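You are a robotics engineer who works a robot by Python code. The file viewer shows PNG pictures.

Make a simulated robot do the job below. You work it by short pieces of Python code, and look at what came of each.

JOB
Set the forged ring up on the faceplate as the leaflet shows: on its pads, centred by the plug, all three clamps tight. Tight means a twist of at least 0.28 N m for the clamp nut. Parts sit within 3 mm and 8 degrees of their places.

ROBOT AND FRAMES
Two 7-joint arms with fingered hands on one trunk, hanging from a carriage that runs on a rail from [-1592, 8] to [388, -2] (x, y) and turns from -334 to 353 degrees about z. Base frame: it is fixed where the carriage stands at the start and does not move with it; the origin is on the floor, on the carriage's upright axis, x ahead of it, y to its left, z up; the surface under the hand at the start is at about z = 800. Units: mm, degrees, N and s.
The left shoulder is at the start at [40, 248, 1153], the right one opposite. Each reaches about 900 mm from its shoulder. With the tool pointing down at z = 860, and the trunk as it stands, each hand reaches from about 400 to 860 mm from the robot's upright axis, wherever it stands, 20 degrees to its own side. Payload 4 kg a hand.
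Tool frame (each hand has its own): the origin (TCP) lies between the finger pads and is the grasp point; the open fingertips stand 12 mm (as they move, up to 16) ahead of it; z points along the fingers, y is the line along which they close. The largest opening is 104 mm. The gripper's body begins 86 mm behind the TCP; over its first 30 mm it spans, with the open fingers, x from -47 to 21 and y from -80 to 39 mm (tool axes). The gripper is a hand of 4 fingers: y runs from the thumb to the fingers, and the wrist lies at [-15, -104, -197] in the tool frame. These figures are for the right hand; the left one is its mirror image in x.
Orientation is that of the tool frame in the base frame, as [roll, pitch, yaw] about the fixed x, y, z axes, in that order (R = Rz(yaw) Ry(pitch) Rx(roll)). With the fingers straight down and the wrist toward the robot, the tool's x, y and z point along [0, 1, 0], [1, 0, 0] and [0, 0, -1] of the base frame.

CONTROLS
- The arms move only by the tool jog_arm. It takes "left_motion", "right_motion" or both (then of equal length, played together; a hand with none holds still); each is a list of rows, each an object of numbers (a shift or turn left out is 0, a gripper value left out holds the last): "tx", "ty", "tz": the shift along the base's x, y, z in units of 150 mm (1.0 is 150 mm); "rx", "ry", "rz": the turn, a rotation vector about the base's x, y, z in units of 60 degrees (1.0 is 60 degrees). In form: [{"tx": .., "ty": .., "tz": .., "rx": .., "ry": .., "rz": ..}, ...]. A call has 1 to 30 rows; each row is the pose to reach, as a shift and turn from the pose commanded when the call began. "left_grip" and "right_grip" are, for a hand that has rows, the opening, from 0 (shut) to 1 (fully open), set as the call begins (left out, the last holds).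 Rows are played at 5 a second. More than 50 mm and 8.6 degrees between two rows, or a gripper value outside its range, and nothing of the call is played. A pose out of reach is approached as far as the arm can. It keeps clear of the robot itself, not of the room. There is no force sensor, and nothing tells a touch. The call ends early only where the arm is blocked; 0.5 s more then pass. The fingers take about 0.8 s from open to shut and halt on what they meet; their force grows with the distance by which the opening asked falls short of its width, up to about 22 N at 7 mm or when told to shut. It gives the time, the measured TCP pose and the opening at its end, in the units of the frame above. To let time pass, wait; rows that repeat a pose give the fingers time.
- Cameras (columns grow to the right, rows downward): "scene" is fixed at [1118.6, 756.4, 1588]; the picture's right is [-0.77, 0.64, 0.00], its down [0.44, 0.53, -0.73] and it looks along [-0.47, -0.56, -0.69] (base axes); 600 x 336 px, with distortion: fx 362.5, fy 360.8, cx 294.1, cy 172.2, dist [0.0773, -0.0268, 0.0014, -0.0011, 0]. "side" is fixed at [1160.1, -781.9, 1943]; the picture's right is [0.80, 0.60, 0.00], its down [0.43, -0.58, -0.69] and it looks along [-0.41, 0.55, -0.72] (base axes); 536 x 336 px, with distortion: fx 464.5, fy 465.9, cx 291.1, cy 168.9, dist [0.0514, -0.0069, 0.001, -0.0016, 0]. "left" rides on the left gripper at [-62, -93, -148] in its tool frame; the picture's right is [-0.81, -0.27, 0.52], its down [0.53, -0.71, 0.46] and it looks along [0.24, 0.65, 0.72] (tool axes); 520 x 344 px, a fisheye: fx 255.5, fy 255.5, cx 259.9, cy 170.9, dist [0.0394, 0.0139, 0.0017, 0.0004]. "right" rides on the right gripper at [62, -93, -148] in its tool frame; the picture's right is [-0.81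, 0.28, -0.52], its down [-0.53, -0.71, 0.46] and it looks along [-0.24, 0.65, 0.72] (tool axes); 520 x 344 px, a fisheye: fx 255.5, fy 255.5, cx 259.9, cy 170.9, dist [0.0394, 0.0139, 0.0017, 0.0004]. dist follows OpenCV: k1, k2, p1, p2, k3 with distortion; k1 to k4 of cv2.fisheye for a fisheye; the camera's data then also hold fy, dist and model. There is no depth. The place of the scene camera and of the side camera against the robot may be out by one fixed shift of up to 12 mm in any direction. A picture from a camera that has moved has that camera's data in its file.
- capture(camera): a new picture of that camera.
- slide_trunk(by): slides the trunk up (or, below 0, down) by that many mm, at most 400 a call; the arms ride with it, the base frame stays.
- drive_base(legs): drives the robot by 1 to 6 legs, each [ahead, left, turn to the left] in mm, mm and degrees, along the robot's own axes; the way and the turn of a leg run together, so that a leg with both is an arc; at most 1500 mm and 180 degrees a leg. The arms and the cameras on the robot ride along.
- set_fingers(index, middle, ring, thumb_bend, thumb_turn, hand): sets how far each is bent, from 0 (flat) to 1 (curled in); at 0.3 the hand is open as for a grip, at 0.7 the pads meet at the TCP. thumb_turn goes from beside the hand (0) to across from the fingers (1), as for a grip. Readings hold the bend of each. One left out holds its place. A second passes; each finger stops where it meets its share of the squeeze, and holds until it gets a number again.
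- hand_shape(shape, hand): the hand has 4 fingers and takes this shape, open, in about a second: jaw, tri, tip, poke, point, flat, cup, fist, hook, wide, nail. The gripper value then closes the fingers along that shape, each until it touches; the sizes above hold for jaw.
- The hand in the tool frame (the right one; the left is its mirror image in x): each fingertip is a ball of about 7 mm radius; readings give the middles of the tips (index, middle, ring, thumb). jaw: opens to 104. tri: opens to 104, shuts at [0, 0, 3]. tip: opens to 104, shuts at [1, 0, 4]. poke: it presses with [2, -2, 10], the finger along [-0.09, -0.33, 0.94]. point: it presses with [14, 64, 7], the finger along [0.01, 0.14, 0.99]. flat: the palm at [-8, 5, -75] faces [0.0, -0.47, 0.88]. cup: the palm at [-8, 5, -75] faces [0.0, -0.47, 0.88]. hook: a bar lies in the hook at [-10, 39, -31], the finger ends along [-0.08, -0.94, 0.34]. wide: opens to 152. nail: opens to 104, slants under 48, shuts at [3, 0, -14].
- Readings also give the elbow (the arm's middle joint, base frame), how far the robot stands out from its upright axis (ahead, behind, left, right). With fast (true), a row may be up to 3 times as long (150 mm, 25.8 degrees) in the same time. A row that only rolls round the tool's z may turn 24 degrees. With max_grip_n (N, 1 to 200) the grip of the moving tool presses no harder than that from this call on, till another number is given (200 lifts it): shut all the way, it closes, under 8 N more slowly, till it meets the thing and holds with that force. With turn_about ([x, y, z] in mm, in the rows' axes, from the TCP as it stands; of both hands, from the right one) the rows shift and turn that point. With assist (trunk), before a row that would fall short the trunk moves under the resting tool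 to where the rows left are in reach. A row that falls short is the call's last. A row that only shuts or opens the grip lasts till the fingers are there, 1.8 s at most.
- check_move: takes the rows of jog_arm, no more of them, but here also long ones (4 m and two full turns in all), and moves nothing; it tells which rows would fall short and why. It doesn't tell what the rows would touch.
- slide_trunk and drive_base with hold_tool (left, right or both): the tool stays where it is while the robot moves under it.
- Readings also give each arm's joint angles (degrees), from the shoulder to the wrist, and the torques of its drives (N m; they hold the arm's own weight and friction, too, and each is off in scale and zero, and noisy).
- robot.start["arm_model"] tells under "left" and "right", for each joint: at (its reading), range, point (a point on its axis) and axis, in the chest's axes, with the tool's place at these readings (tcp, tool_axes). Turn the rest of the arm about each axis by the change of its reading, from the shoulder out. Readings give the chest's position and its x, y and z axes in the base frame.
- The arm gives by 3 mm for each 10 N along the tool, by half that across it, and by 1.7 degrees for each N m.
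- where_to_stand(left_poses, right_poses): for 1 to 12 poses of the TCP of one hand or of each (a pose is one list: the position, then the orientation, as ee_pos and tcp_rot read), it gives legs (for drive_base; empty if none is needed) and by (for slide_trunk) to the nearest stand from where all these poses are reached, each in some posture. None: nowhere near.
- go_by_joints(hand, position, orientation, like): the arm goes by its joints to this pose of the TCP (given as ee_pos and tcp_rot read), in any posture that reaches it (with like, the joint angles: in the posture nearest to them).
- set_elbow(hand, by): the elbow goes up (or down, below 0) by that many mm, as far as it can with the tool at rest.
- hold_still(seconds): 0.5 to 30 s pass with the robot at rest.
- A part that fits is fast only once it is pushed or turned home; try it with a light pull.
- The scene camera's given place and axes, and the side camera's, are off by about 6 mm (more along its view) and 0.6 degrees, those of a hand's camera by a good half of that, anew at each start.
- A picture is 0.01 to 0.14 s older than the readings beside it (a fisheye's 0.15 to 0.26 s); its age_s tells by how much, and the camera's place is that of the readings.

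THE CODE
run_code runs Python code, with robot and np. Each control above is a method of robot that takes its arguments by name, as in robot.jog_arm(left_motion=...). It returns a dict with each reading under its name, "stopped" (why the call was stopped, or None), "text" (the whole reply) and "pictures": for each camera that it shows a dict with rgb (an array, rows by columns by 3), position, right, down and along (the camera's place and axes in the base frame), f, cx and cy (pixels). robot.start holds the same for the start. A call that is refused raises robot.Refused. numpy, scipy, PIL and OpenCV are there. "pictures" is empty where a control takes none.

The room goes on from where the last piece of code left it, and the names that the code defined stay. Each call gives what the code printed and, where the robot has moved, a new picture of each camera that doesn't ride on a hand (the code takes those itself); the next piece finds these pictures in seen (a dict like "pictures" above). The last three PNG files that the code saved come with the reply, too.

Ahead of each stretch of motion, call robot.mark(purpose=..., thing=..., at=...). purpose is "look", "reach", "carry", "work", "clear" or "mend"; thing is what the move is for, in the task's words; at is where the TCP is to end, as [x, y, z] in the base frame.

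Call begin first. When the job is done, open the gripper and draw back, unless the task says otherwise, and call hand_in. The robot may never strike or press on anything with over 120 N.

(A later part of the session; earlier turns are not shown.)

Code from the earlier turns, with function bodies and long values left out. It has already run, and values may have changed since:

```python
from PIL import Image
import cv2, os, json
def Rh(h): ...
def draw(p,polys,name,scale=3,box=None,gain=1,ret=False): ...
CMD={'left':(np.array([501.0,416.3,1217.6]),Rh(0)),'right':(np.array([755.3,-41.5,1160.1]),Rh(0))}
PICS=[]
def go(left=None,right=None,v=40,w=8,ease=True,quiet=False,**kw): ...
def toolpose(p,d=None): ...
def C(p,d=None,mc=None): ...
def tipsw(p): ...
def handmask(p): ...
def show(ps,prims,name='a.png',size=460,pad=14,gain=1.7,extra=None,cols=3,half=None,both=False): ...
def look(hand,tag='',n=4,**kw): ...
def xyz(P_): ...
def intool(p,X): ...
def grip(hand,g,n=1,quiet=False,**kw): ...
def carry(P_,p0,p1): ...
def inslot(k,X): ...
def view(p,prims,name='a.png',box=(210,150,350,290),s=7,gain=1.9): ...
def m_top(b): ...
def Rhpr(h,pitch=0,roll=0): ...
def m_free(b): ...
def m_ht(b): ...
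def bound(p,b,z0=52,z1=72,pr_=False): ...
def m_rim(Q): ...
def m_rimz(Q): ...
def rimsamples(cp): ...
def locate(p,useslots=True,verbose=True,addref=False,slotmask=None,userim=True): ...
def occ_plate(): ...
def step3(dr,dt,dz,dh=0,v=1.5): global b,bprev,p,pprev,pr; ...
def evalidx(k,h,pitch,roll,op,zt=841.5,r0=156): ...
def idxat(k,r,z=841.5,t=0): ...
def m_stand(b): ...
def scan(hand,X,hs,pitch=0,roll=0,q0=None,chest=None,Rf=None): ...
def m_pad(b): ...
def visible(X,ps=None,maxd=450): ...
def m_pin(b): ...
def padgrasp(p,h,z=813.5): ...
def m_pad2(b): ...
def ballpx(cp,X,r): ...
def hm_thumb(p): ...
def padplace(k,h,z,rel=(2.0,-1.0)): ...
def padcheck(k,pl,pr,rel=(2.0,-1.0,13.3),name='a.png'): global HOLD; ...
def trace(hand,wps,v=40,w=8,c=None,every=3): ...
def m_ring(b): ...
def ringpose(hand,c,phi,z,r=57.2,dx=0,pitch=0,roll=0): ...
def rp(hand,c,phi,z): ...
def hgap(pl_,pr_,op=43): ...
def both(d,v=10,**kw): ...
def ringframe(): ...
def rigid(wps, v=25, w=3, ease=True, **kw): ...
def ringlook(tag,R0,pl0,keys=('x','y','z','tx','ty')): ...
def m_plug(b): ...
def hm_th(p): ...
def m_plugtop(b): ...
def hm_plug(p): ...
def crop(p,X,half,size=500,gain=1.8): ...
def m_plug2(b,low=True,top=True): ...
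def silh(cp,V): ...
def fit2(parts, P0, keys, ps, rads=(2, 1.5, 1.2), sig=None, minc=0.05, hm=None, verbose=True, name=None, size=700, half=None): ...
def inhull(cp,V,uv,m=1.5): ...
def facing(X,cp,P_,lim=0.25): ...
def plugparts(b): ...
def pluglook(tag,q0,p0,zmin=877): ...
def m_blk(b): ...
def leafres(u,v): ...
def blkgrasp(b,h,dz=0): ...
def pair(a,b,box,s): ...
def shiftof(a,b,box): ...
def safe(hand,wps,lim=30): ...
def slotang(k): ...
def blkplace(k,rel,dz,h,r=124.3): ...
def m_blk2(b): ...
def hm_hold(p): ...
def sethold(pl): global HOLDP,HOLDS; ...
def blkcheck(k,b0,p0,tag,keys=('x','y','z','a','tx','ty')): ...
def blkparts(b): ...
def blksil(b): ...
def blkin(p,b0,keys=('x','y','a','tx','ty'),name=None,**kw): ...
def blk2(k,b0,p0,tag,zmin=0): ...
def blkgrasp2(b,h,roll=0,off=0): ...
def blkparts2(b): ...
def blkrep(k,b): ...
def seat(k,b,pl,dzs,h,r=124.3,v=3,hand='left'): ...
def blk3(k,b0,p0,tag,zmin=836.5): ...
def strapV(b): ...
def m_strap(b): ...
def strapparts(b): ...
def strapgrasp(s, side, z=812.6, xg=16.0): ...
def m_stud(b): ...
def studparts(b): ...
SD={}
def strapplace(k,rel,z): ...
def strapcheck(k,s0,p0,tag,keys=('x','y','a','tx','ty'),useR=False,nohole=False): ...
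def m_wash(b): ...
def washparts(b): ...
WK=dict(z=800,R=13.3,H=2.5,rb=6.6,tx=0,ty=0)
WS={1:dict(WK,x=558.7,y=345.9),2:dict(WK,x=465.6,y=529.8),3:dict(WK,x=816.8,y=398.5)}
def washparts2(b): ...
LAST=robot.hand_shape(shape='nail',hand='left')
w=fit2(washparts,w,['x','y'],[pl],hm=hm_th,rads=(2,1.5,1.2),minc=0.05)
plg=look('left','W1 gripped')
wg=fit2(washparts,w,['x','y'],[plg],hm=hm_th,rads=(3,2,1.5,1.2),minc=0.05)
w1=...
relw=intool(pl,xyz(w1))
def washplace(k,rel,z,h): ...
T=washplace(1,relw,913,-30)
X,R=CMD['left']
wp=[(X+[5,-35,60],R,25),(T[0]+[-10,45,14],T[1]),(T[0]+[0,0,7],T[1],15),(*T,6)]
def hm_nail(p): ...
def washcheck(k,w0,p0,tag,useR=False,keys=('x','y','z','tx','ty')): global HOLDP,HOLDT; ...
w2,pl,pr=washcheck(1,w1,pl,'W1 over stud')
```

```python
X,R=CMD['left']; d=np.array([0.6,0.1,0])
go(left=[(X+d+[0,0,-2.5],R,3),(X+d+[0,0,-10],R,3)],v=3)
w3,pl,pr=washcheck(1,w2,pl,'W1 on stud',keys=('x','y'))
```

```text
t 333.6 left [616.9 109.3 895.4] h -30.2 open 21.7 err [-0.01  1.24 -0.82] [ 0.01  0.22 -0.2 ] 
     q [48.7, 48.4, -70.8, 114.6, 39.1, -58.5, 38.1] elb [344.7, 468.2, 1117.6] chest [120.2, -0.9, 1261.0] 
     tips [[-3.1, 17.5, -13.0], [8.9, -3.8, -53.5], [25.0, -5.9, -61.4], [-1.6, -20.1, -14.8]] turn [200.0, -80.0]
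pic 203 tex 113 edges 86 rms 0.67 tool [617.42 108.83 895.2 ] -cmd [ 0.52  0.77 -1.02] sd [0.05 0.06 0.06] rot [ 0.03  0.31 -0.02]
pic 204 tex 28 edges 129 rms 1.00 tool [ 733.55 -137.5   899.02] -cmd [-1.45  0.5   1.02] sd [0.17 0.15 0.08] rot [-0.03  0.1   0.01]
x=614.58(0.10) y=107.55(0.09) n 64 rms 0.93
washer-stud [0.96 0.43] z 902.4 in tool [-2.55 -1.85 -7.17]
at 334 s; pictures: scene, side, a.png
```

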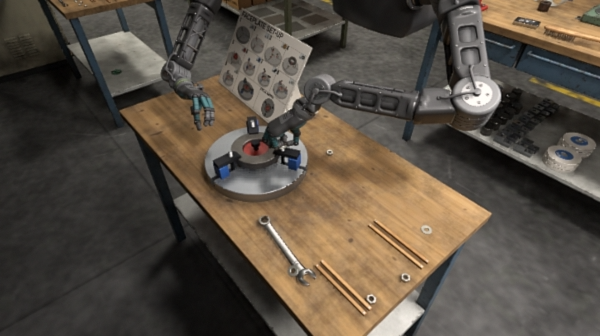

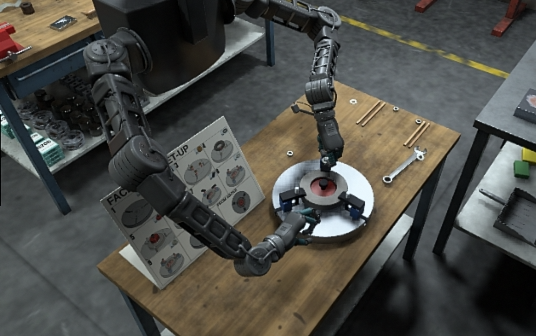

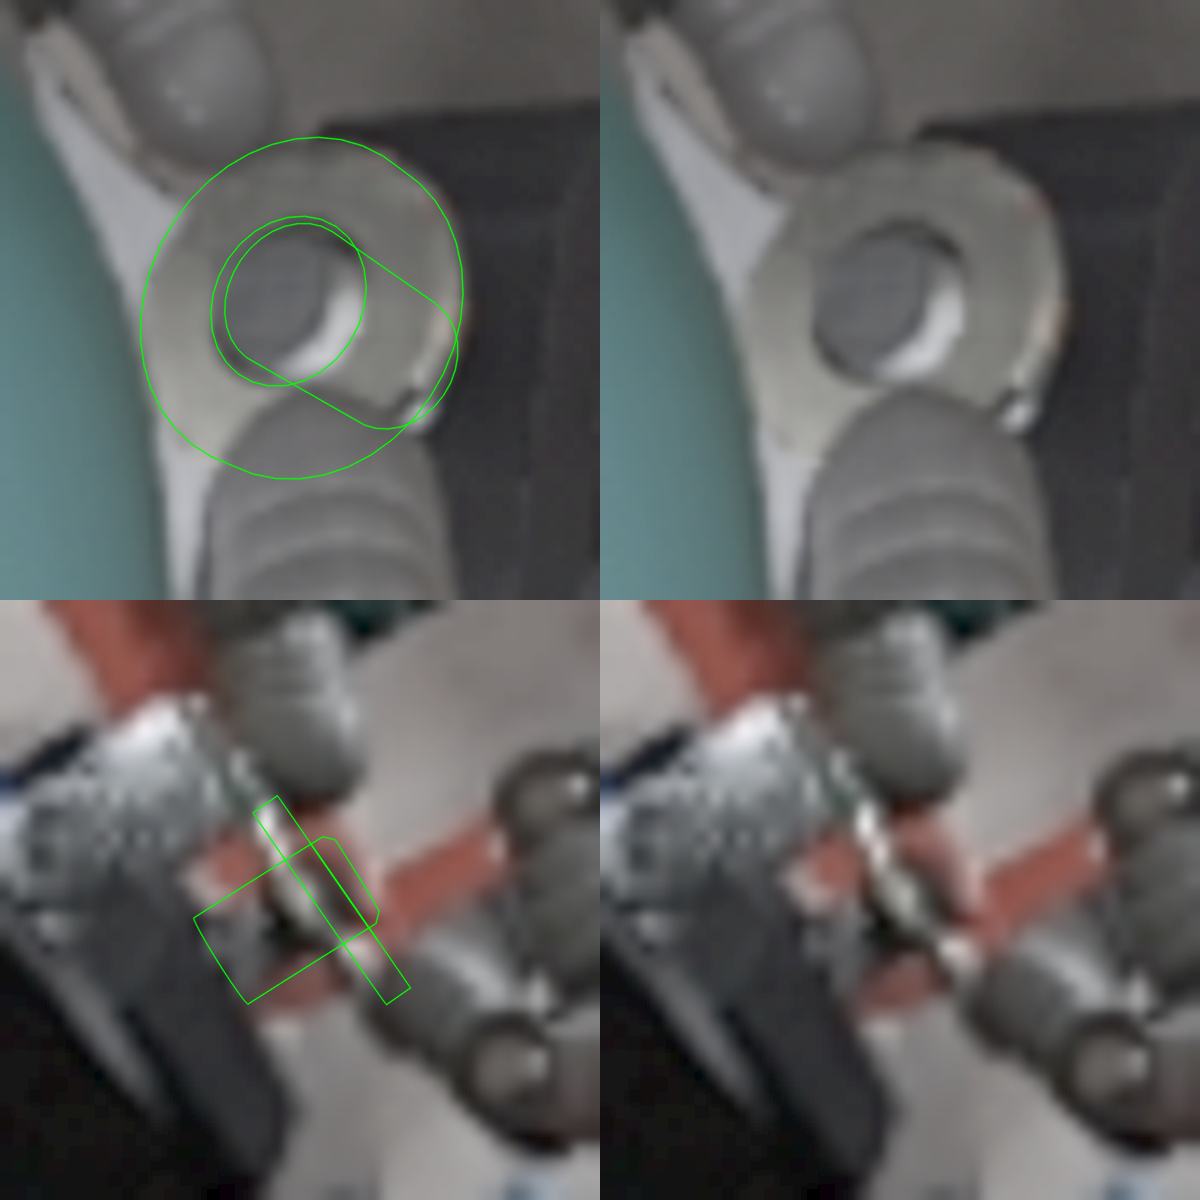

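```python
X,R=CMD['left']; X=X+[-0.4,-0.2,-10.5]; w=WS[2]; h=-30
def washgrasp(w,h,z): R=Rh(h); return np.array([w['x'],w['y'],z])-R@np.array([-1.9,-0.3,0]),R
G=washgrasp(w,h,792.0)
wp=[(X+[0,0,10],R,10),(X+[0,4,32],R,20),((540,340,895),h),(G[0]+[5,-15,55],h),(G[0]+[0,0,16],h,18)]
print(safe('left',wp+[G]))
go(left=[(X,R)],v=4,ease='soft',quiet=True)
robot.mark(purpose='clear',thing='first washer',at=[float(v) for v in wp[1][0]])
grip('left',0.355,quiet=True)
pl=look('left','W1 released'); show([pl],m_wash(dict(WK,x=SD[1]['x'],y=SD[1]['y'],z=889.6)),'b.png',both=True)
go(left=wp[:2],ease=False,quiet=True)
robot.mark(purpose='reach',thing='second washer',at=[float(v) for v in G[0]])
go(left=wp[2:],v=42)
pA=look('left','over W2',addref=True)
w=fit2(washparts,w,['x','y'],[pA],hm=hm_nail,rads=(3,2,1.5,1.2),minc=0.05); print(intool(pA,xyz(w)),tipsw(pA)[[0,3]])
view(pA,m_wash(w),'a.png',box=(210,150,350,290),s=6,gain=1.5)
```

```text
183.1807163791121
pic 205 tex 104 edges 84 rms 0.66 tool [616.06 107.63 885.26] -cmd [-0.45 -0.23 -0.46] sd [0.05 0.06 0.05] rot [ 0.03  0.29 -0.02]
t 340.4 left [466.3 532.1 808.5] h -30.0 open 37.6 err [-0.18  0.5   0.5 ] [0.14 0.04 0.  ] 
     q [54.5, 97.5, -102.1, 98.4, 149.6, -18.8, -84.5] elb [146.2, 573.7, 1264.9] chest [121.9, -0.0, 1263.8] 
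     tips [[-1.5, 26.2, -14.6], [9.1, -4.3, -46.8], [25.1, -7.2, -55.9], [-1.2, -27.5, -15.1]] turn [150.0, -10.0]
pic 206 tex 189 edges 0 rms 0.55 tool [466.87 532.15 808.39] -cmd [0.39 0.55 0.39] sd [0.05 0.07 0.09] rot [ 0.01  0.05 -0.03]
x=465.81(0.08) y=529.44(0.09) n 89 rms 0.84
[-2.88  0.45  8.39] [[488.81 517.74 822.97]
 [442.47 544.88 823.52]]
at 340 s; pictures: scene, side, b.png, a.png
```

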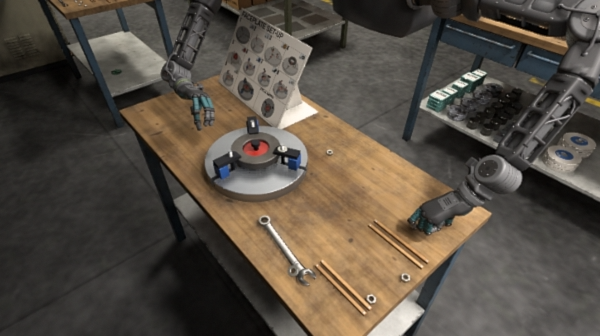

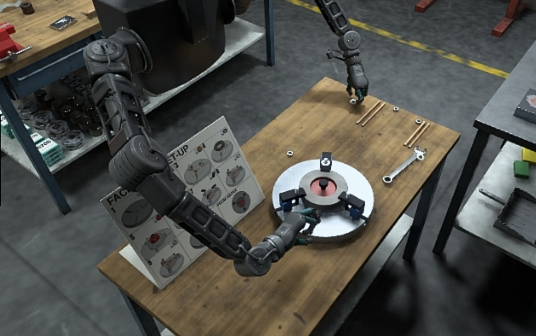

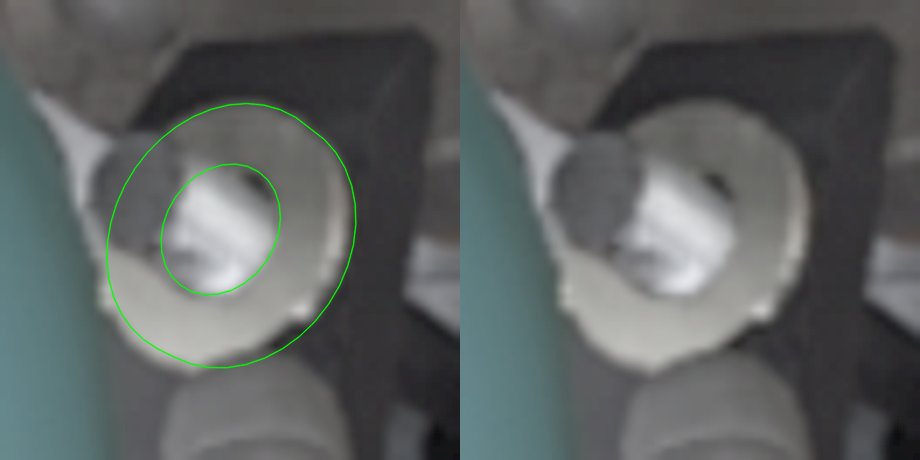

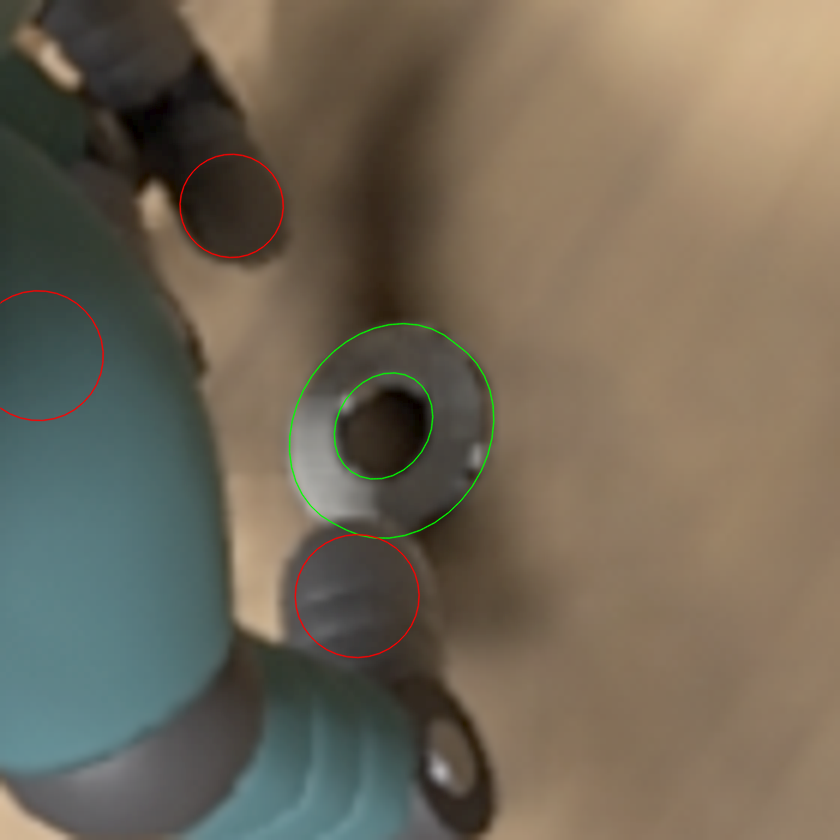

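```python
def washpick(w,pA,z=791.8):
    X,R=CMD['left']; e=intool(pA,xyz(w))-np.array([-2.0,-0.6,0]); X=X+R[:,0]*e[0]*0.8+R[:,1]*e[1]*0.8
    go(left=[([X[0],X[1],z+6],R,8),([X[0],X[1],z],R,3)],quiet=True)
    grip('left',0,max_grip_n=5)
    plg=look('left','W gripped'); wg=fit2(washparts,w,['x','y'],[plg],hm=hm_nail,rads=(3,2,1.5,1.2),minc=0.05); print(intool(plg,xyz(wg)))
    return wg,plg
SD[2]=fit2(studparts,dict(SD[2],z0=78),['x','y'],[PICS[i] for i in (201,202,203,204,205)],hm=hm_th,rads=(2,1.5,1.2),minc=0.1,name='c.png',size=300,sig=dict(x=1,y=1)); print(inslot(2,xyz(SD[2])))
wg,plg=washpick(w,pA)
robot.mark(purpose='carry',thing='second washer onto stud 2',at=[SD[2]['x'],SD[2]['y'],886.0])
X,R=CMD['left']; go(left=[(X+[0,0,22],R)],v=8,quiet=True)
pl=look('left','W2 lifted')
w1=fit2(washparts,carry(wg,plg,pl),['x','y','z','tx','ty'],[pl],hm=hm_nail,rads=(3,2,1.5,1.2),minc=0.05,sig=dict(z=0.4,tx=4,ty=4)); relw=intool(pl,xyz(w1)); print(relw)
view(pl,m_wash(w1),'b.png',box=(200,140,320,260),s=6,gain=1.5)
assert 19<LAST['left_opening']<28 and np.linalg.norm(relw-[-2.2,-1.5,-7])<2.5
T=washplace(2,relw,913,-30); X,R=CMD['left']
wp=[(X+[15,-50,60],R,25),((570,200,922),R),(T[0]+[-5,45,16],T[1]),(T[0]+[0,0,7],T[1],15),(*T,6)]
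print(safe('left',wp))
go(left=wp,v=38)
w2,pl,pr=washcheck(2,w1,pl,'W2 over stud')
```

```text
x=613.03(0.11) y=-44.04(0.24) n 160 rms 1.02
[ 88.34  -0.17 813.9 ]
t 343.5 left [466.7 531.4 793.4] h -30.0 open 21.9 err [-0.15  0.83  1.6 ] [0.14 0.04 0.  ] 
     q [55.2, 95.6, -104.7, 96.8, 154.0, -17.7, -89.0] elb [154.8, 575.8, 1259.1] chest [122.0, 0.4, 1263.8] 
     tips [[-2.9, 17.0, -13.7], [8.7, -4.5, -51.6], [25.0, -6.9, -61.5], [-2.6, -21.0, -14.1]] turn [150.0, -20.0]
pic 207 tex 197 edges 0 rms 0.56 tool [466.45 531.14 793.38] -cmd [-0.4   0.57  1.58] sd [0.04 0.05 0.07] rot [ 0.07  0.02 -0.01]
x=463.91(0.10) y=530.52(0.10) n 58 rms 0.92
[-1.8  -1.9  -6.62]
pic 208 tex 232 edges 0 rms 0.56 tool [466.46 529.97 813.27] -cmd [-0.39 -0.6  -0.53] sd [0.03 0.04 0.06] rot [ 0.06  0.05 -0.02]
x=463.74(0.48) y=528.68(0.15) z=819.87(0.59) tx=-1.31(2.00) ty=5.35(1.28) n 63 rms 0.80
[-2.47 -1.72 -6.6 ]
99.76296661043432
t 350.1 left [615.5 -41.5 905.6] h -30.0 open 21.8 err [-0.25  1.26 -0.8 ] [0.14 0.04 0.  ] 
     q [49.9, 23.4, -71.8, 104.6, 29.1, -71.2, 44.9] elb [402.4, 348.2, 1070.7] chest [120.9, -1.3, 1261.5] 
     tips [[-3.1, 16.5, -13.5], [8.5, -4.4, -53.7], [24.6, -4.5, -61.0], [-1.9, -21.4, -13.3]] turn [200.0, -70.0]
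pic 209 tex 161 edges 58 rms 0.69 tool [615.74 -42.3  905.82] -cmd [-0.01  0.46 -0.58] sd [0.09 0.07 0.08] rot [0.06 0.13 0.02]
pic 210 tex 28 edges 118 rms 0.98 tool [ 733.75 -137.6   899.02] -cmd [-1.25  0.4   1.02] sd [0.18 0.15 0.08] rot [0.02 0.1  0.02]
x=613.31(0.56) y=-42.99(0.14) z=912.62(0.71) tx=-1.18(2.10) ty=-4.58(1.67) n 60 rms 0.85
washer-stud [0.28 1.05] z 912.6 in tool [-1.82 -1.78 -6.79]
at 350 s; pictures: scene, side, c.png, b.png, a.png
```

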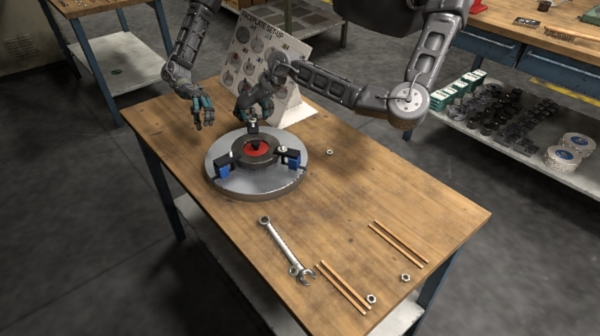

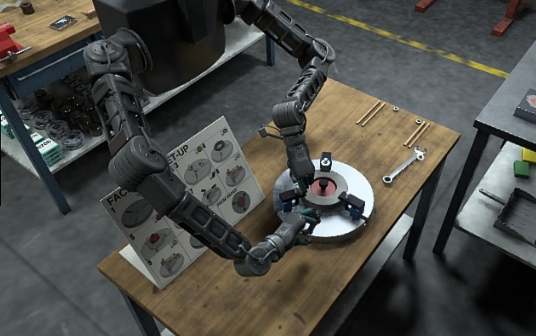

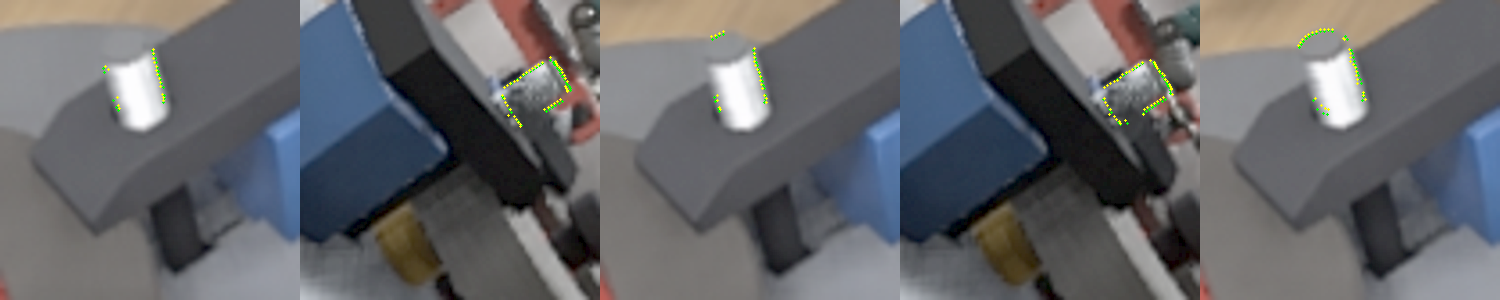

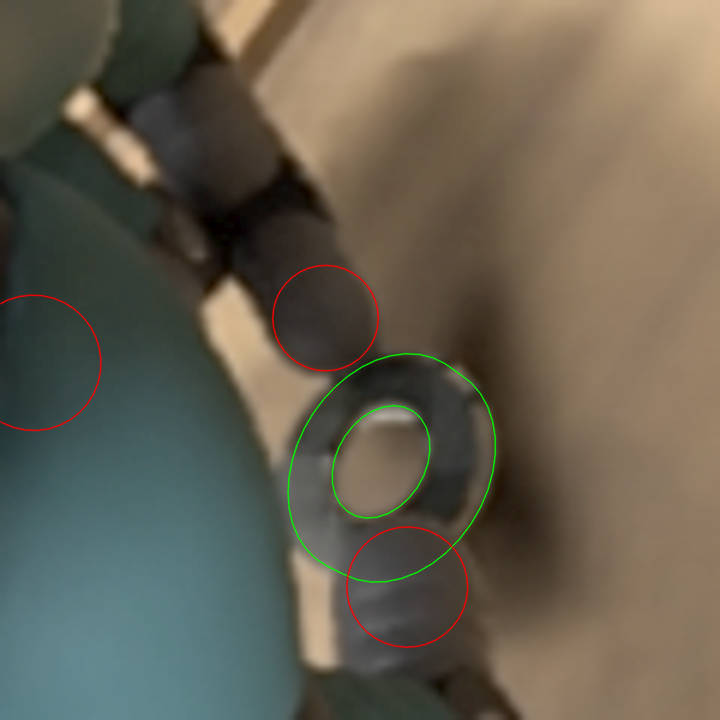

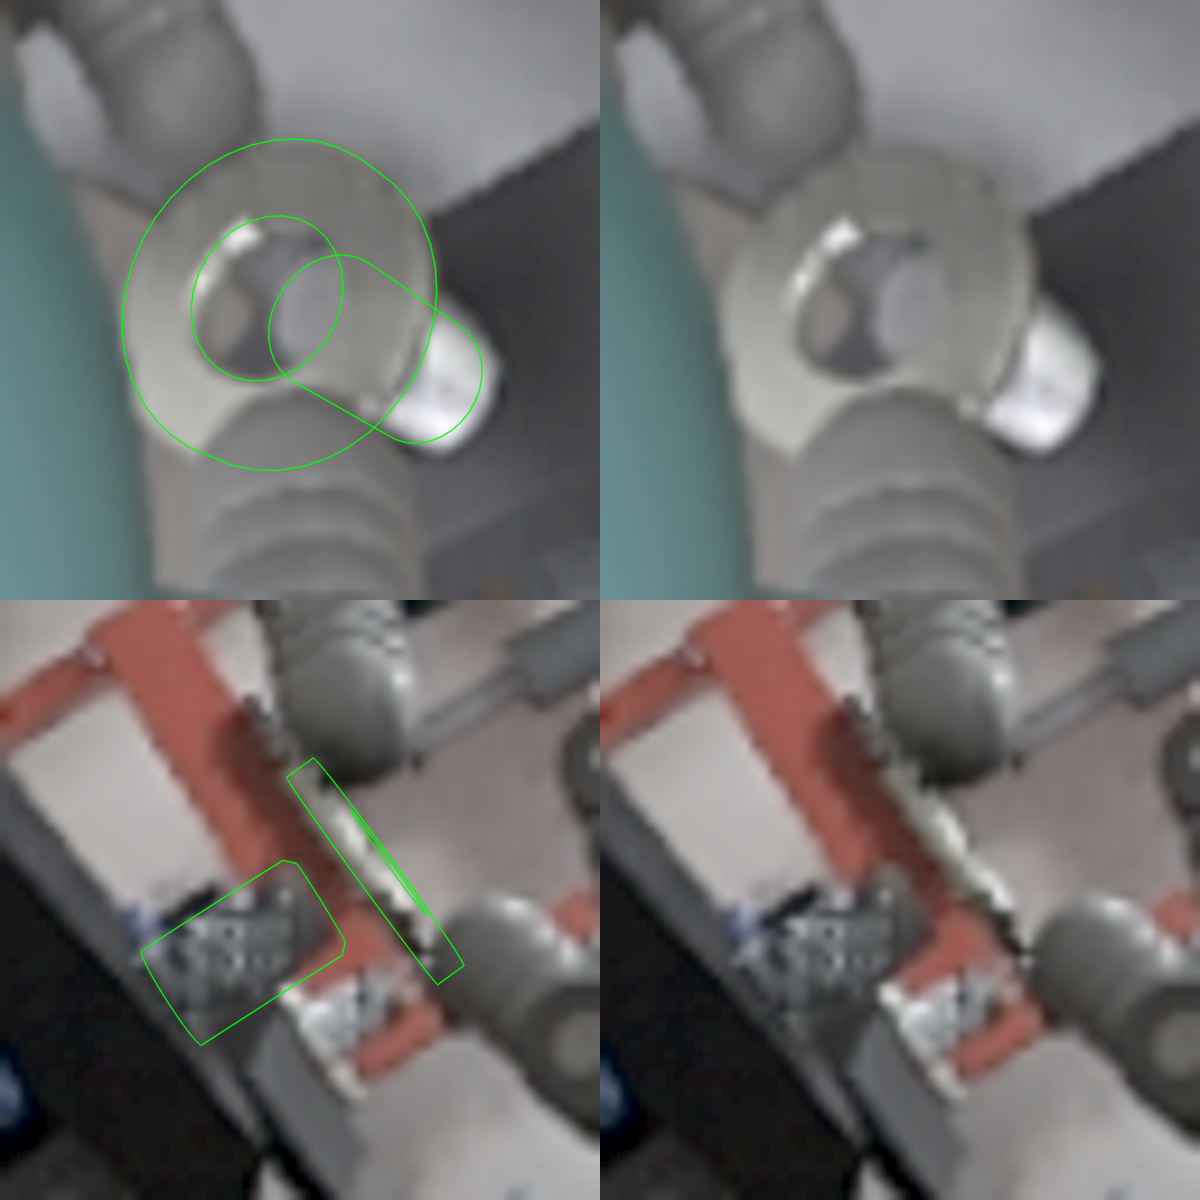

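```python
X,R=CMD['left']; d=np.array([-0.2,-1.0,0])
go(left=[(X+d+[0,0,-2],R,3),(X+d+[0,0,-10],R,3)],v=3)
w3,pl,pr=washcheck(2,w2,pl,'W2 on stud',keys=('x','y'))
```

```text
t 351.8 left [615.3 -43.3 896.4] h -30.0 open 21.8 err [-0.25  0.46 -0.  ] [0.14 0.04 0.  ] 
     q [49.2, 23.1, -72.3, 103.8, 28.2, -70.3, 45.0] elb [404.0, 346.9, 1064.7] chest [120.9, -1.3, 1261.5] 
     tips [[-3.1, 16.5, -13.5], [8.5, -4.4, -53.7], [24.6, -4.5, -61.0], [-1.9, -21.4, -13.3]] turn [190.0, -70.0]
pic 211 tex 164 edges 53 rms 0.69 tool [615.19 -43.96 896.33] -cmd [-0.37 -0.2  -0.07] sd [0.08 0.07 0.08] rot [ 0.05  0.15 -0.01]
pic 212 tex 28 edges 115 rms 0.99 tool [ 733.65 -137.63  898.99] -cmd [-1.35  0.37  0.99] sd [0.18 0.14 0.08] rot [-0.02  0.1  -0.  ]
x=612.96(0.10) y=-44.60(0.09) n 63 rms 0.99
washer-stud [-0.07 -0.56] z 903.1 in tool [-1.67 -1.62 -6.79]
at 352 s; pictures: scene, side, a.png
```

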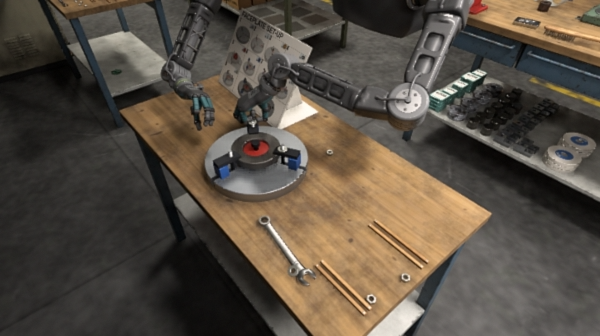

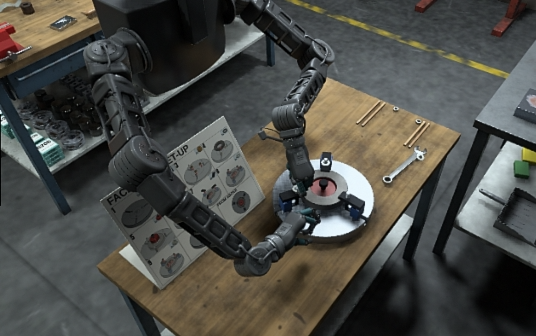

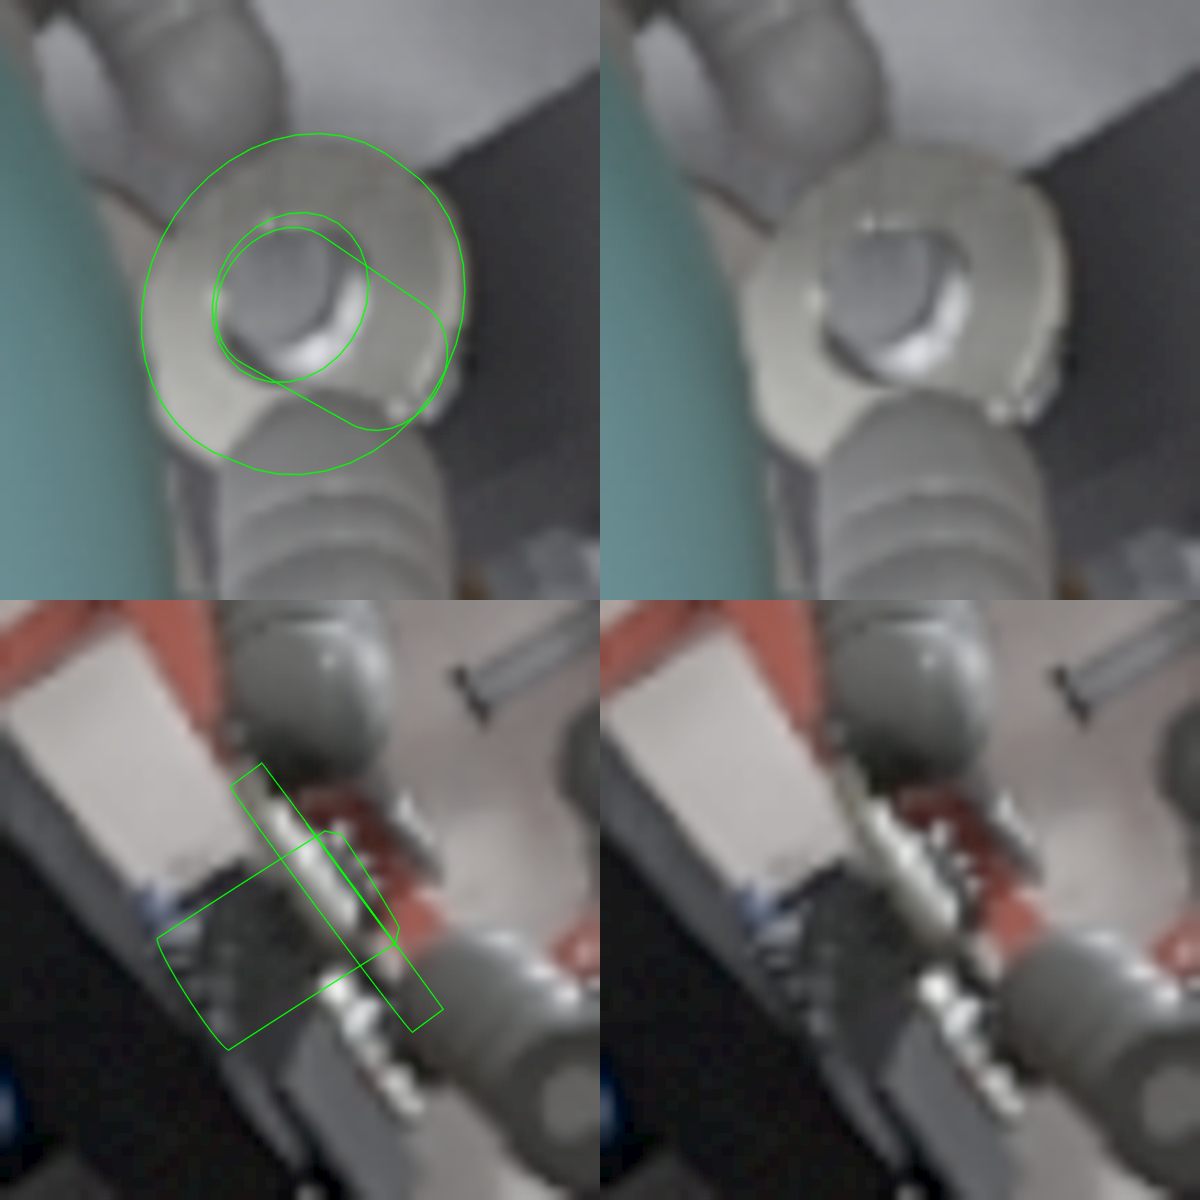

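```python
X,R=CMD['left']; X=X+[0,0.2,-11.4]
R3=Rhpr(-10,-10); G=(np.array([818.1,399.2,810.0])-R3@np.array([-1.9,-0.4,-14.3]),R3); print(G[0])
wp=[(X+[0,0,10],R,10),(X+[0,2,34],R,20),((720,180,915),Rhpr(-20,-5)),(G[0]+[-8,-15,55],R3),(G[0]+[0,0,17],R3,18)]
print(safe('left',wp+[G])); trace('left',wp+[G],every=4)
go(left=[(X,R)],v=4,ease='soft',quiet=True)
robot.mark(purpose='clear',thing='second washer',at=[float(v) for v in wp[1][0]])
grip('left',0.335,quiet=True)
pl=look('left','W2 released'); show([pl],m_wash(dict(WK,x=SD[2]['x'],y=SD[2]['y'],z=889.6)),'b.png',both=True)
go(left=wp[:2],ease=False,quiet=True)
robot.mark(purpose='reach',thing='third washer',at=[float(v) for v in G[0]])
go(left=wp[2:],v=42)
pA=look('left','over W3',addref=True)
view(pA,m_wash(WS[3]),'a.png',box=(200,150,360,310),s=6,gain=1.5)
```

```text
[816.37 401.43 795.85]
102.0478563627625
0 True [616. -42. 911.] h -30 [ 50.  24. -71. 105.  30. -72.  45.] elb [ 405.  350. 1071.] leaf arm 152 hand 102
4 True [673.  80. 917.] h -24 [ 51.  37. -65. 103.  41. -67.  37.] elb [ 385.  418. 1098.] leaf arm 261 hand 199
8 True [736. 216. 904.] h -18 [ 53.  44. -61.  90.  53. -61.  23.] elb [ 369.  455. 1121.] leaf arm 356 hand 323
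12 True [793. 350. 862.] h -12 [ 55.  42. -59.  63.  63. -56.   4.] elb [ 383.  444. 1126.] leaf arm 356 hand 443
16 True [816. 401. 796.] h -10 [ 58.  30. -57.  31.  70. -48. -17.] elb [ 419.  385. 1118.] leaf arm 341 hand 479
pic 213 tex 156 edges 51 rms 0.66 tool [615.16 -43.92 884.65] -cmd [-0.39 -0.36 -0.35] sd [0.09 0.07 0.08] rot [0.05 0.15 0.01]
t 358.6 left [816.7 401.1 813.7] h -10.3 open 34.5 err [ 0.33 -0.33  0.85] [-0.18  0.13 -0.3 ] 
     q [57.2, 32.4, -56.3, 37.0, 68.3, -50.4, -13.3] elb [412.9, 396.9, 1120.0] chest [120.8, -2.2, 1261.7] 
     tips [[-1.5, 24.2, -13.0], [8.6, -3.9, -46.6], [24.9, -7.0, -56.2], [-0.4, -26.5, -14.7]] turn [10.0, -70.0]
pic 214 tex 58 edges 0 rms 0.49 tool [815.36 400.48 812.82] -cmd [-1.02 -0.96 -0.03] sd [0.04 0.08 0.05] rot [-0.05  0.09 -0.23]
at 359 s; pictures: scene, side, b.png, a.png
```

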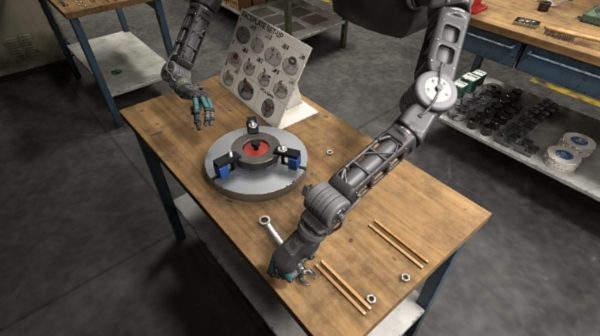

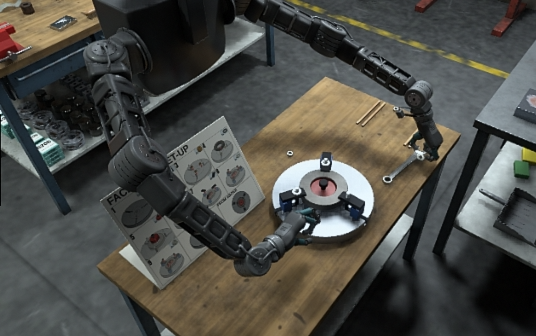

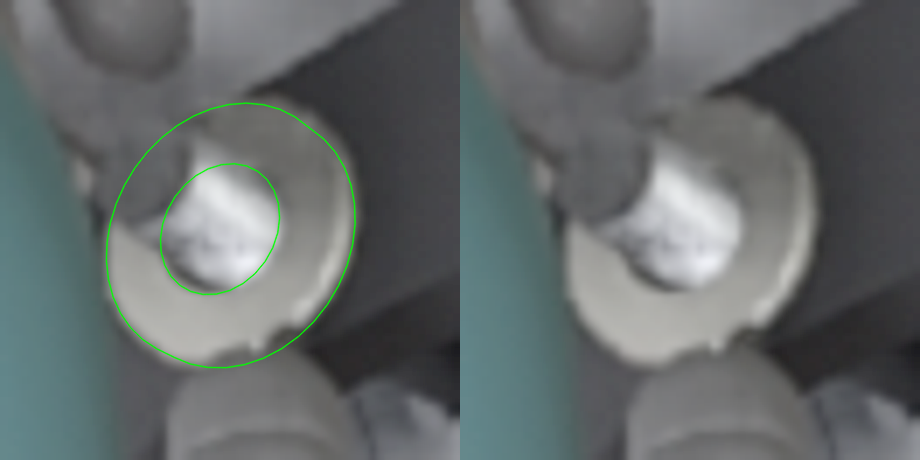

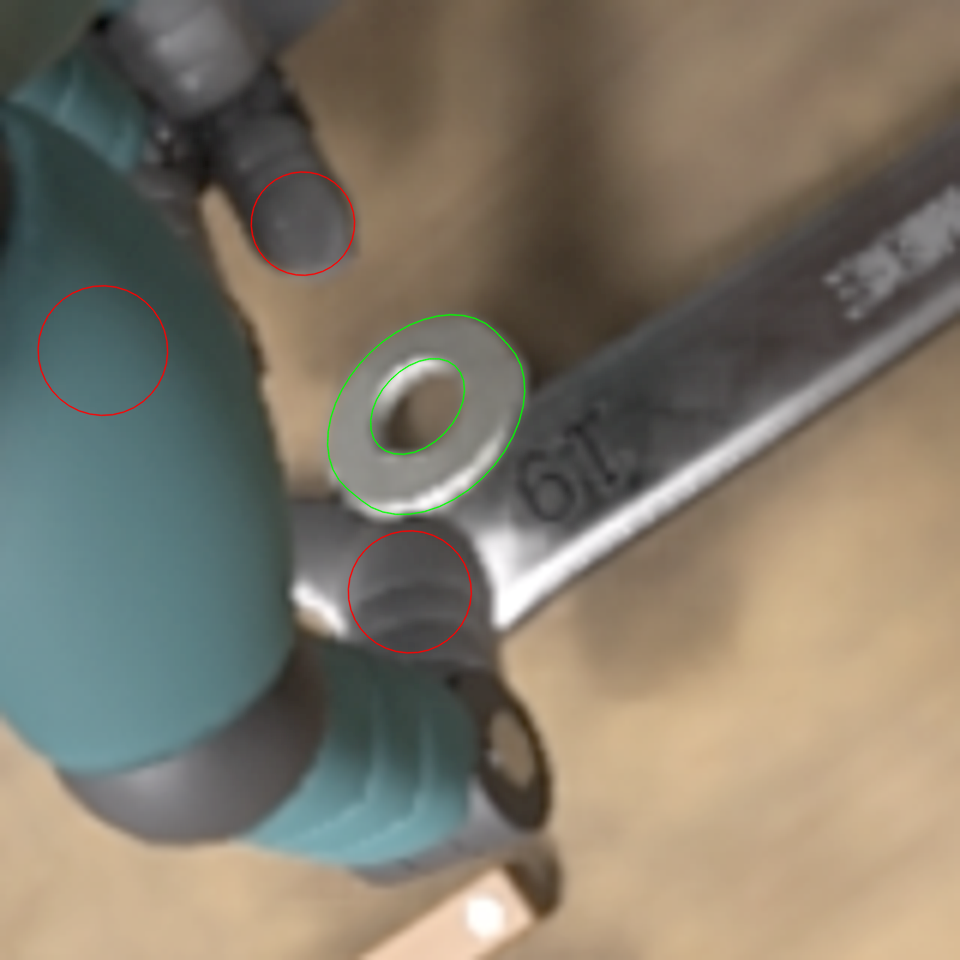

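```python
pA=look('left','W3 pre')
print(toolpose(pA))
show([pA],m_wash(WS[3]),'a.png',both=True,cols=2,size=600)
```

```text
pic 215 tex 72 edges 0 rms 0.41 tool [815.35 400.48 812.83] -cmd [-1.02 -0.95 -0.02] sd [0.03 0.03 0.03] rot [-0.05  0.09 -0.22]
(array([815.35, 400.48, 812.83]), array([[ 0.18,  0.97, -0.17],
       [ 0.98, -0.17,  0.03],
       [-0.  , -0.18, -0.98]]))
at 359 s; pictures: a.png
```

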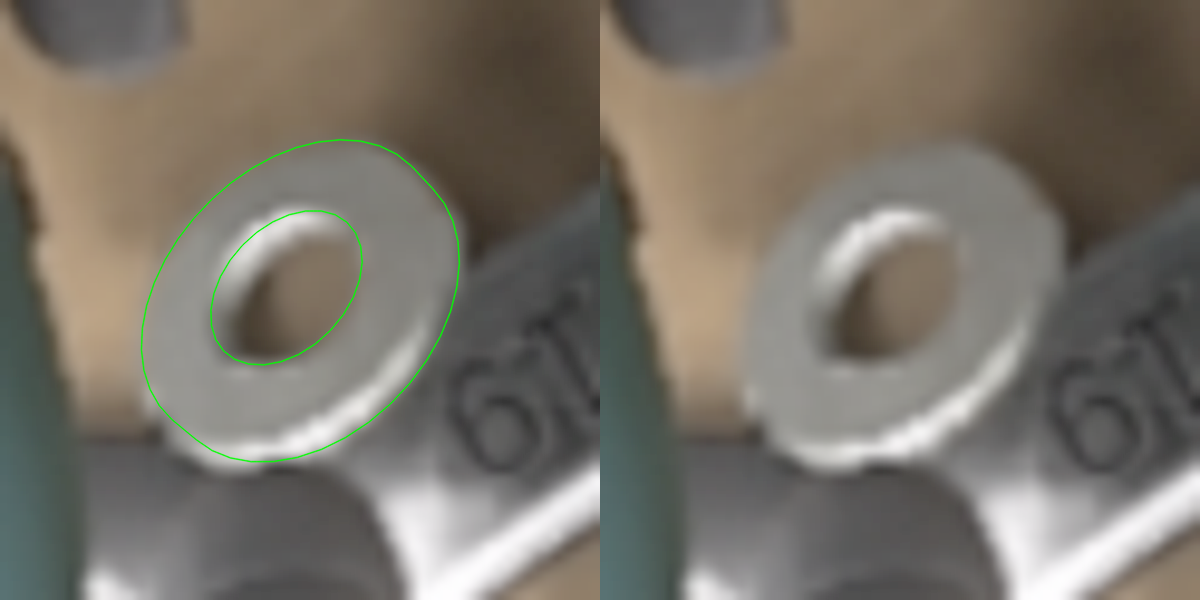

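```python
Image.fromarray(draw(C(pA),[],None,2.5,(0,0,520,344),1.6,True)).save('a.png')
print(WS, WK)
print(tipsw(pA))
```

```text
{1: {'z': 800, 'R': 13.3, 'H': 3.3, 'rb': 6.8, 'tx': 0, 'ty': 0, 'x': 559.9059091654796, 'y': 345.4271598654488}, 2: {'z': 800, 'R': 13.3, 'H': 3.3, 'rb': 6.8, 'tx': 0, 'ty': 0, 'x': 465.26744497268965, 'y': 530.1034547149736}, 3: {'z': 804.5674452152949, 'R': 13.3, 'H': 3.3, 'rb': 6.8, 'tx': 4.9308718601278345, 'ty': 22.114455414840716, 'x': 817.4509106990495, 'y': 399.323440341569}} {'z': 800, 'R': 13.3, 'H': 3.3, 'rb': 6.8, 'tx': 0, 'ty': 0}
[[840.77 394.39 821.4 ]
 [821.13 408.23 859.39]
 [822.68 424.53 869.36]
 [792.14 404.28 831.94]]
at 359 s; pictures: a.png
```

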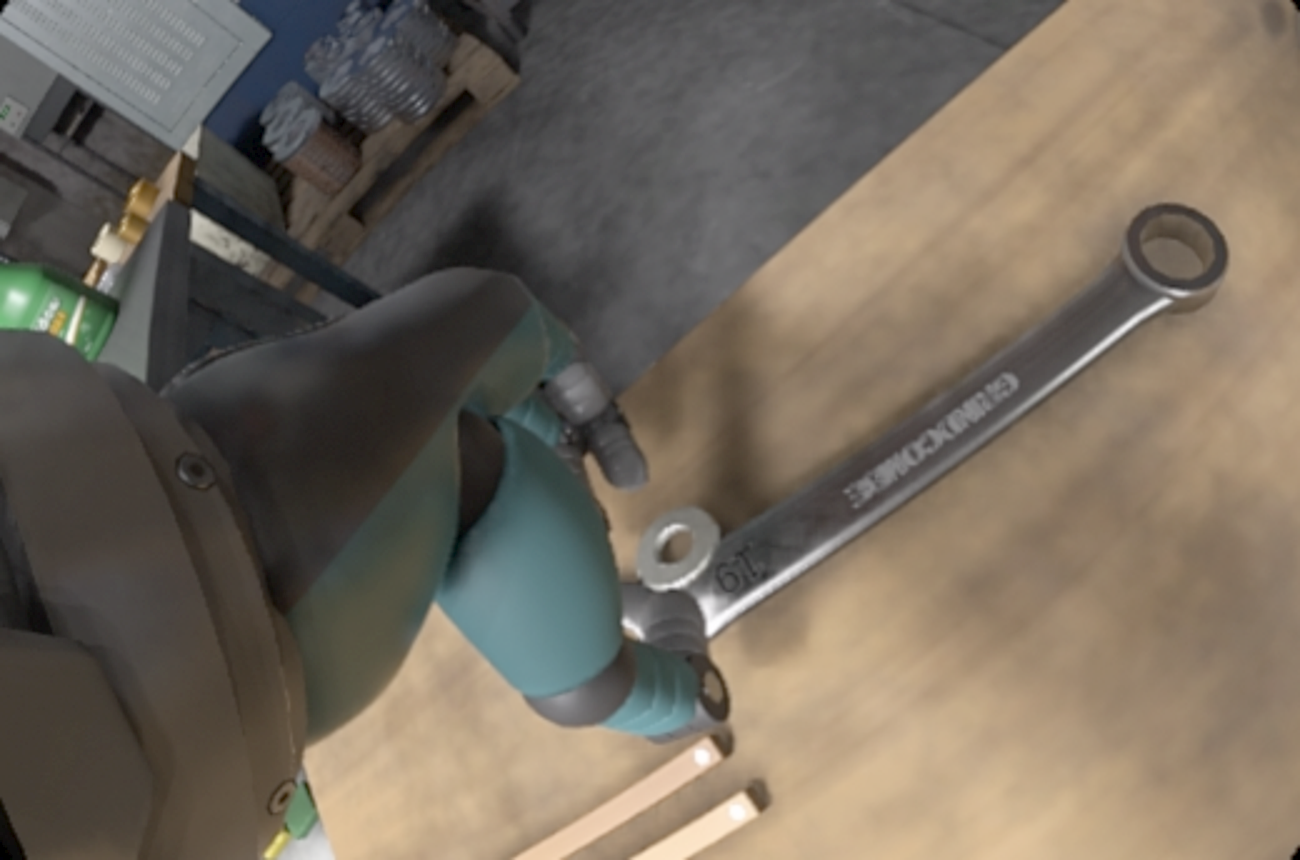

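```python
Xg=G[0]+np.array([0.8,0.8,0])
robot.mark(purpose='reach',thing='third washer',at=[float(v) for v in Xg])
go(left=[(Xg+[0,0,5],R3,8),(Xg,R3,3)],quiet=True)
grip('left',0,max_grip_n=5)
plg=look('left','W3 gripped')
print(tipsw(plg))
wg=fit2(washparts,WS[3],['x','y','z','tx','ty'],[plg],hm=hm_nail,rads=(3,2,1.5,1.2),minc=0.05,sig=dict(z=1,tx=5,ty=5)); print(intool(plg,xyz(wg)))
show([plg],m_wash(wg),'a.png',both=True,cols=2,size=600,pad=25)
```

```text
t 362.1 left [817.2 403.2 797.8] h -10.3 open 21.7 err [0.03 0.97 1.95] [ 0.04  0.2  -0.3 ] 
     q [57.7, 29.1, -55.4, 30.4, 69.3, -48.5, -17.5] elb [421.2, 380.4, 1117.6] chest [120.9, -2.1, 1261.8] 
     tips [[-1.8, 18.0, -14.0], [9.2, -3.6, -53.0], [24.9, -7.7, -61.1], [-1.8, -18.6, -15.3]] turn [0.0, -60.0]
pic 216 tex 60 edges 0 rms 0.58 tool [817.69 402.26 797.12] -cmd [0.52 0.02 1.27] sd [0.03 0.07 0.05] rot [ 0.04  0.16 -0.19]
[[837.24 396.91 807.73]
 [825.04 410.28 849.93]
 [825.25 426.19 858.62]
 [802.01 403.25 815.46]]
x=817.17(0.64) y=398.76(0.31) z=805.17(1.29) tx=7.85(1.33) ty=18.97(1.05) n 59 rms 0.77
[-3.53 -1.32 -7.94]
at 362 s; pictures: scene, side, a.png
```

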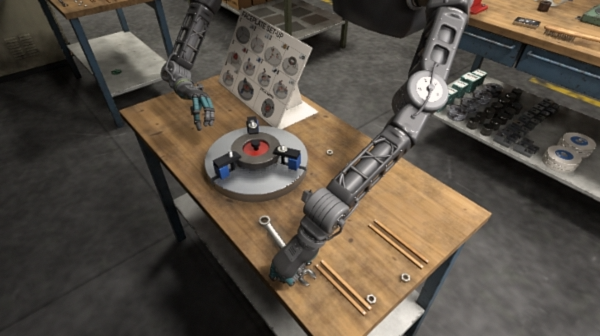

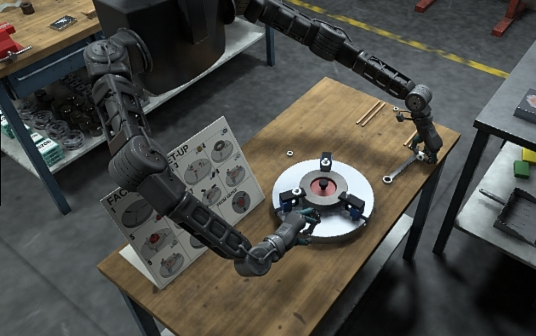

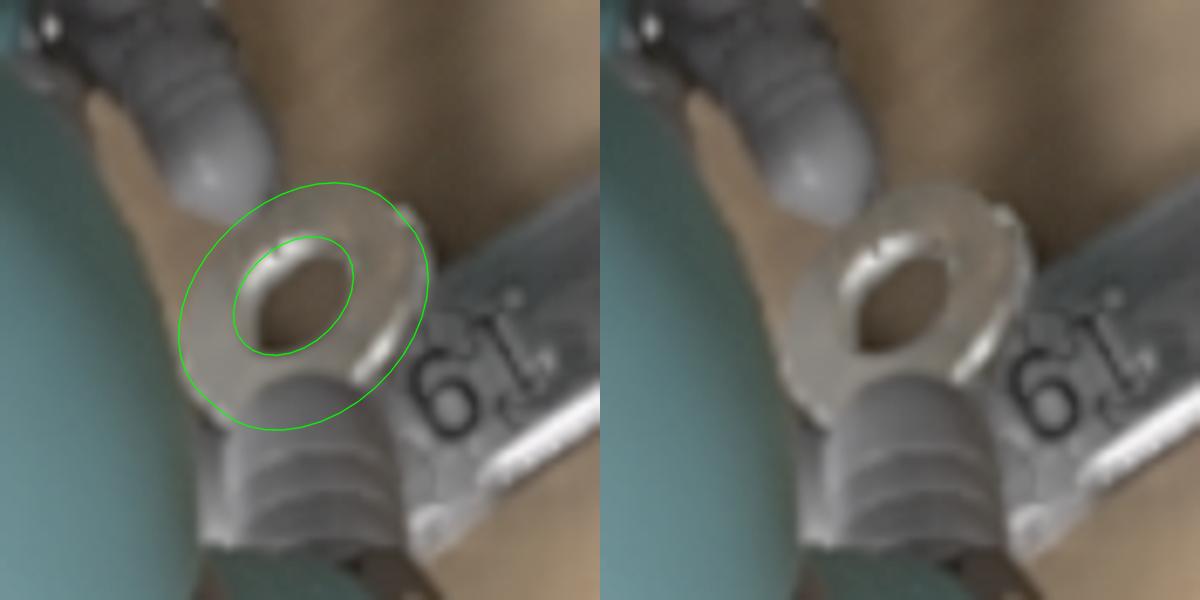

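```python
robot.mark(purpose='carry',thing='third washer',at=[745.4,31.6,885.0])
go(left=[(Xg+[0,0,24],R3,8)])
pl=look('left','W3 lifted')
w3=fit2(washparts,carry(wg,plg,pl),['x','y','z','tx','ty'],[pl],hm=hm_nail,rads=(3,2,1.5,1.2),minc=0.05,sig=dict(z=1,tx=5,ty=5)); print(intool(pl,xyz(w3)))
show([pl],m_wash(w3),'a.png',both=True,cols=2,size=600,pad=25)
```

```text
t 364.0 left [816.9 402.  819.8] h -10.2 open 0.0 err [-0.27 -0.23 -0.05] [ 0.13  0.18 -0.2 ] 
     q [57.6, 32.4, -55.7, 37.3, 67.7, -51.2, -13.2] elb [411.9, 398.9, 1120.7] chest [120.8, -2.3, 1261.7] 
     tips [[-4.1, 4.3, -13.3], [8.0, -3.6, -46.2], [24.9, -7.2, -56.4], [-2.4, -6.0, -14.3]] turn [10.0, -70.0]
pic 217 tex 72 edges 0 rms 0.44 tool [817.44 401.7  819.21] -cmd [ 0.27 -0.53 -0.63] sd [0.03 0.05 0.04] rot [-0.    0.07 -0.2 ]
x=814.42(0.69) y=399.81(0.35) z=827.03(1.47) tx=15.06(2.18) ty=32.25(2.05) n 27 rms 0.99
[-2.4  -3.97 -7.24]
at 364 s; pictures: scene, side, a.png
```

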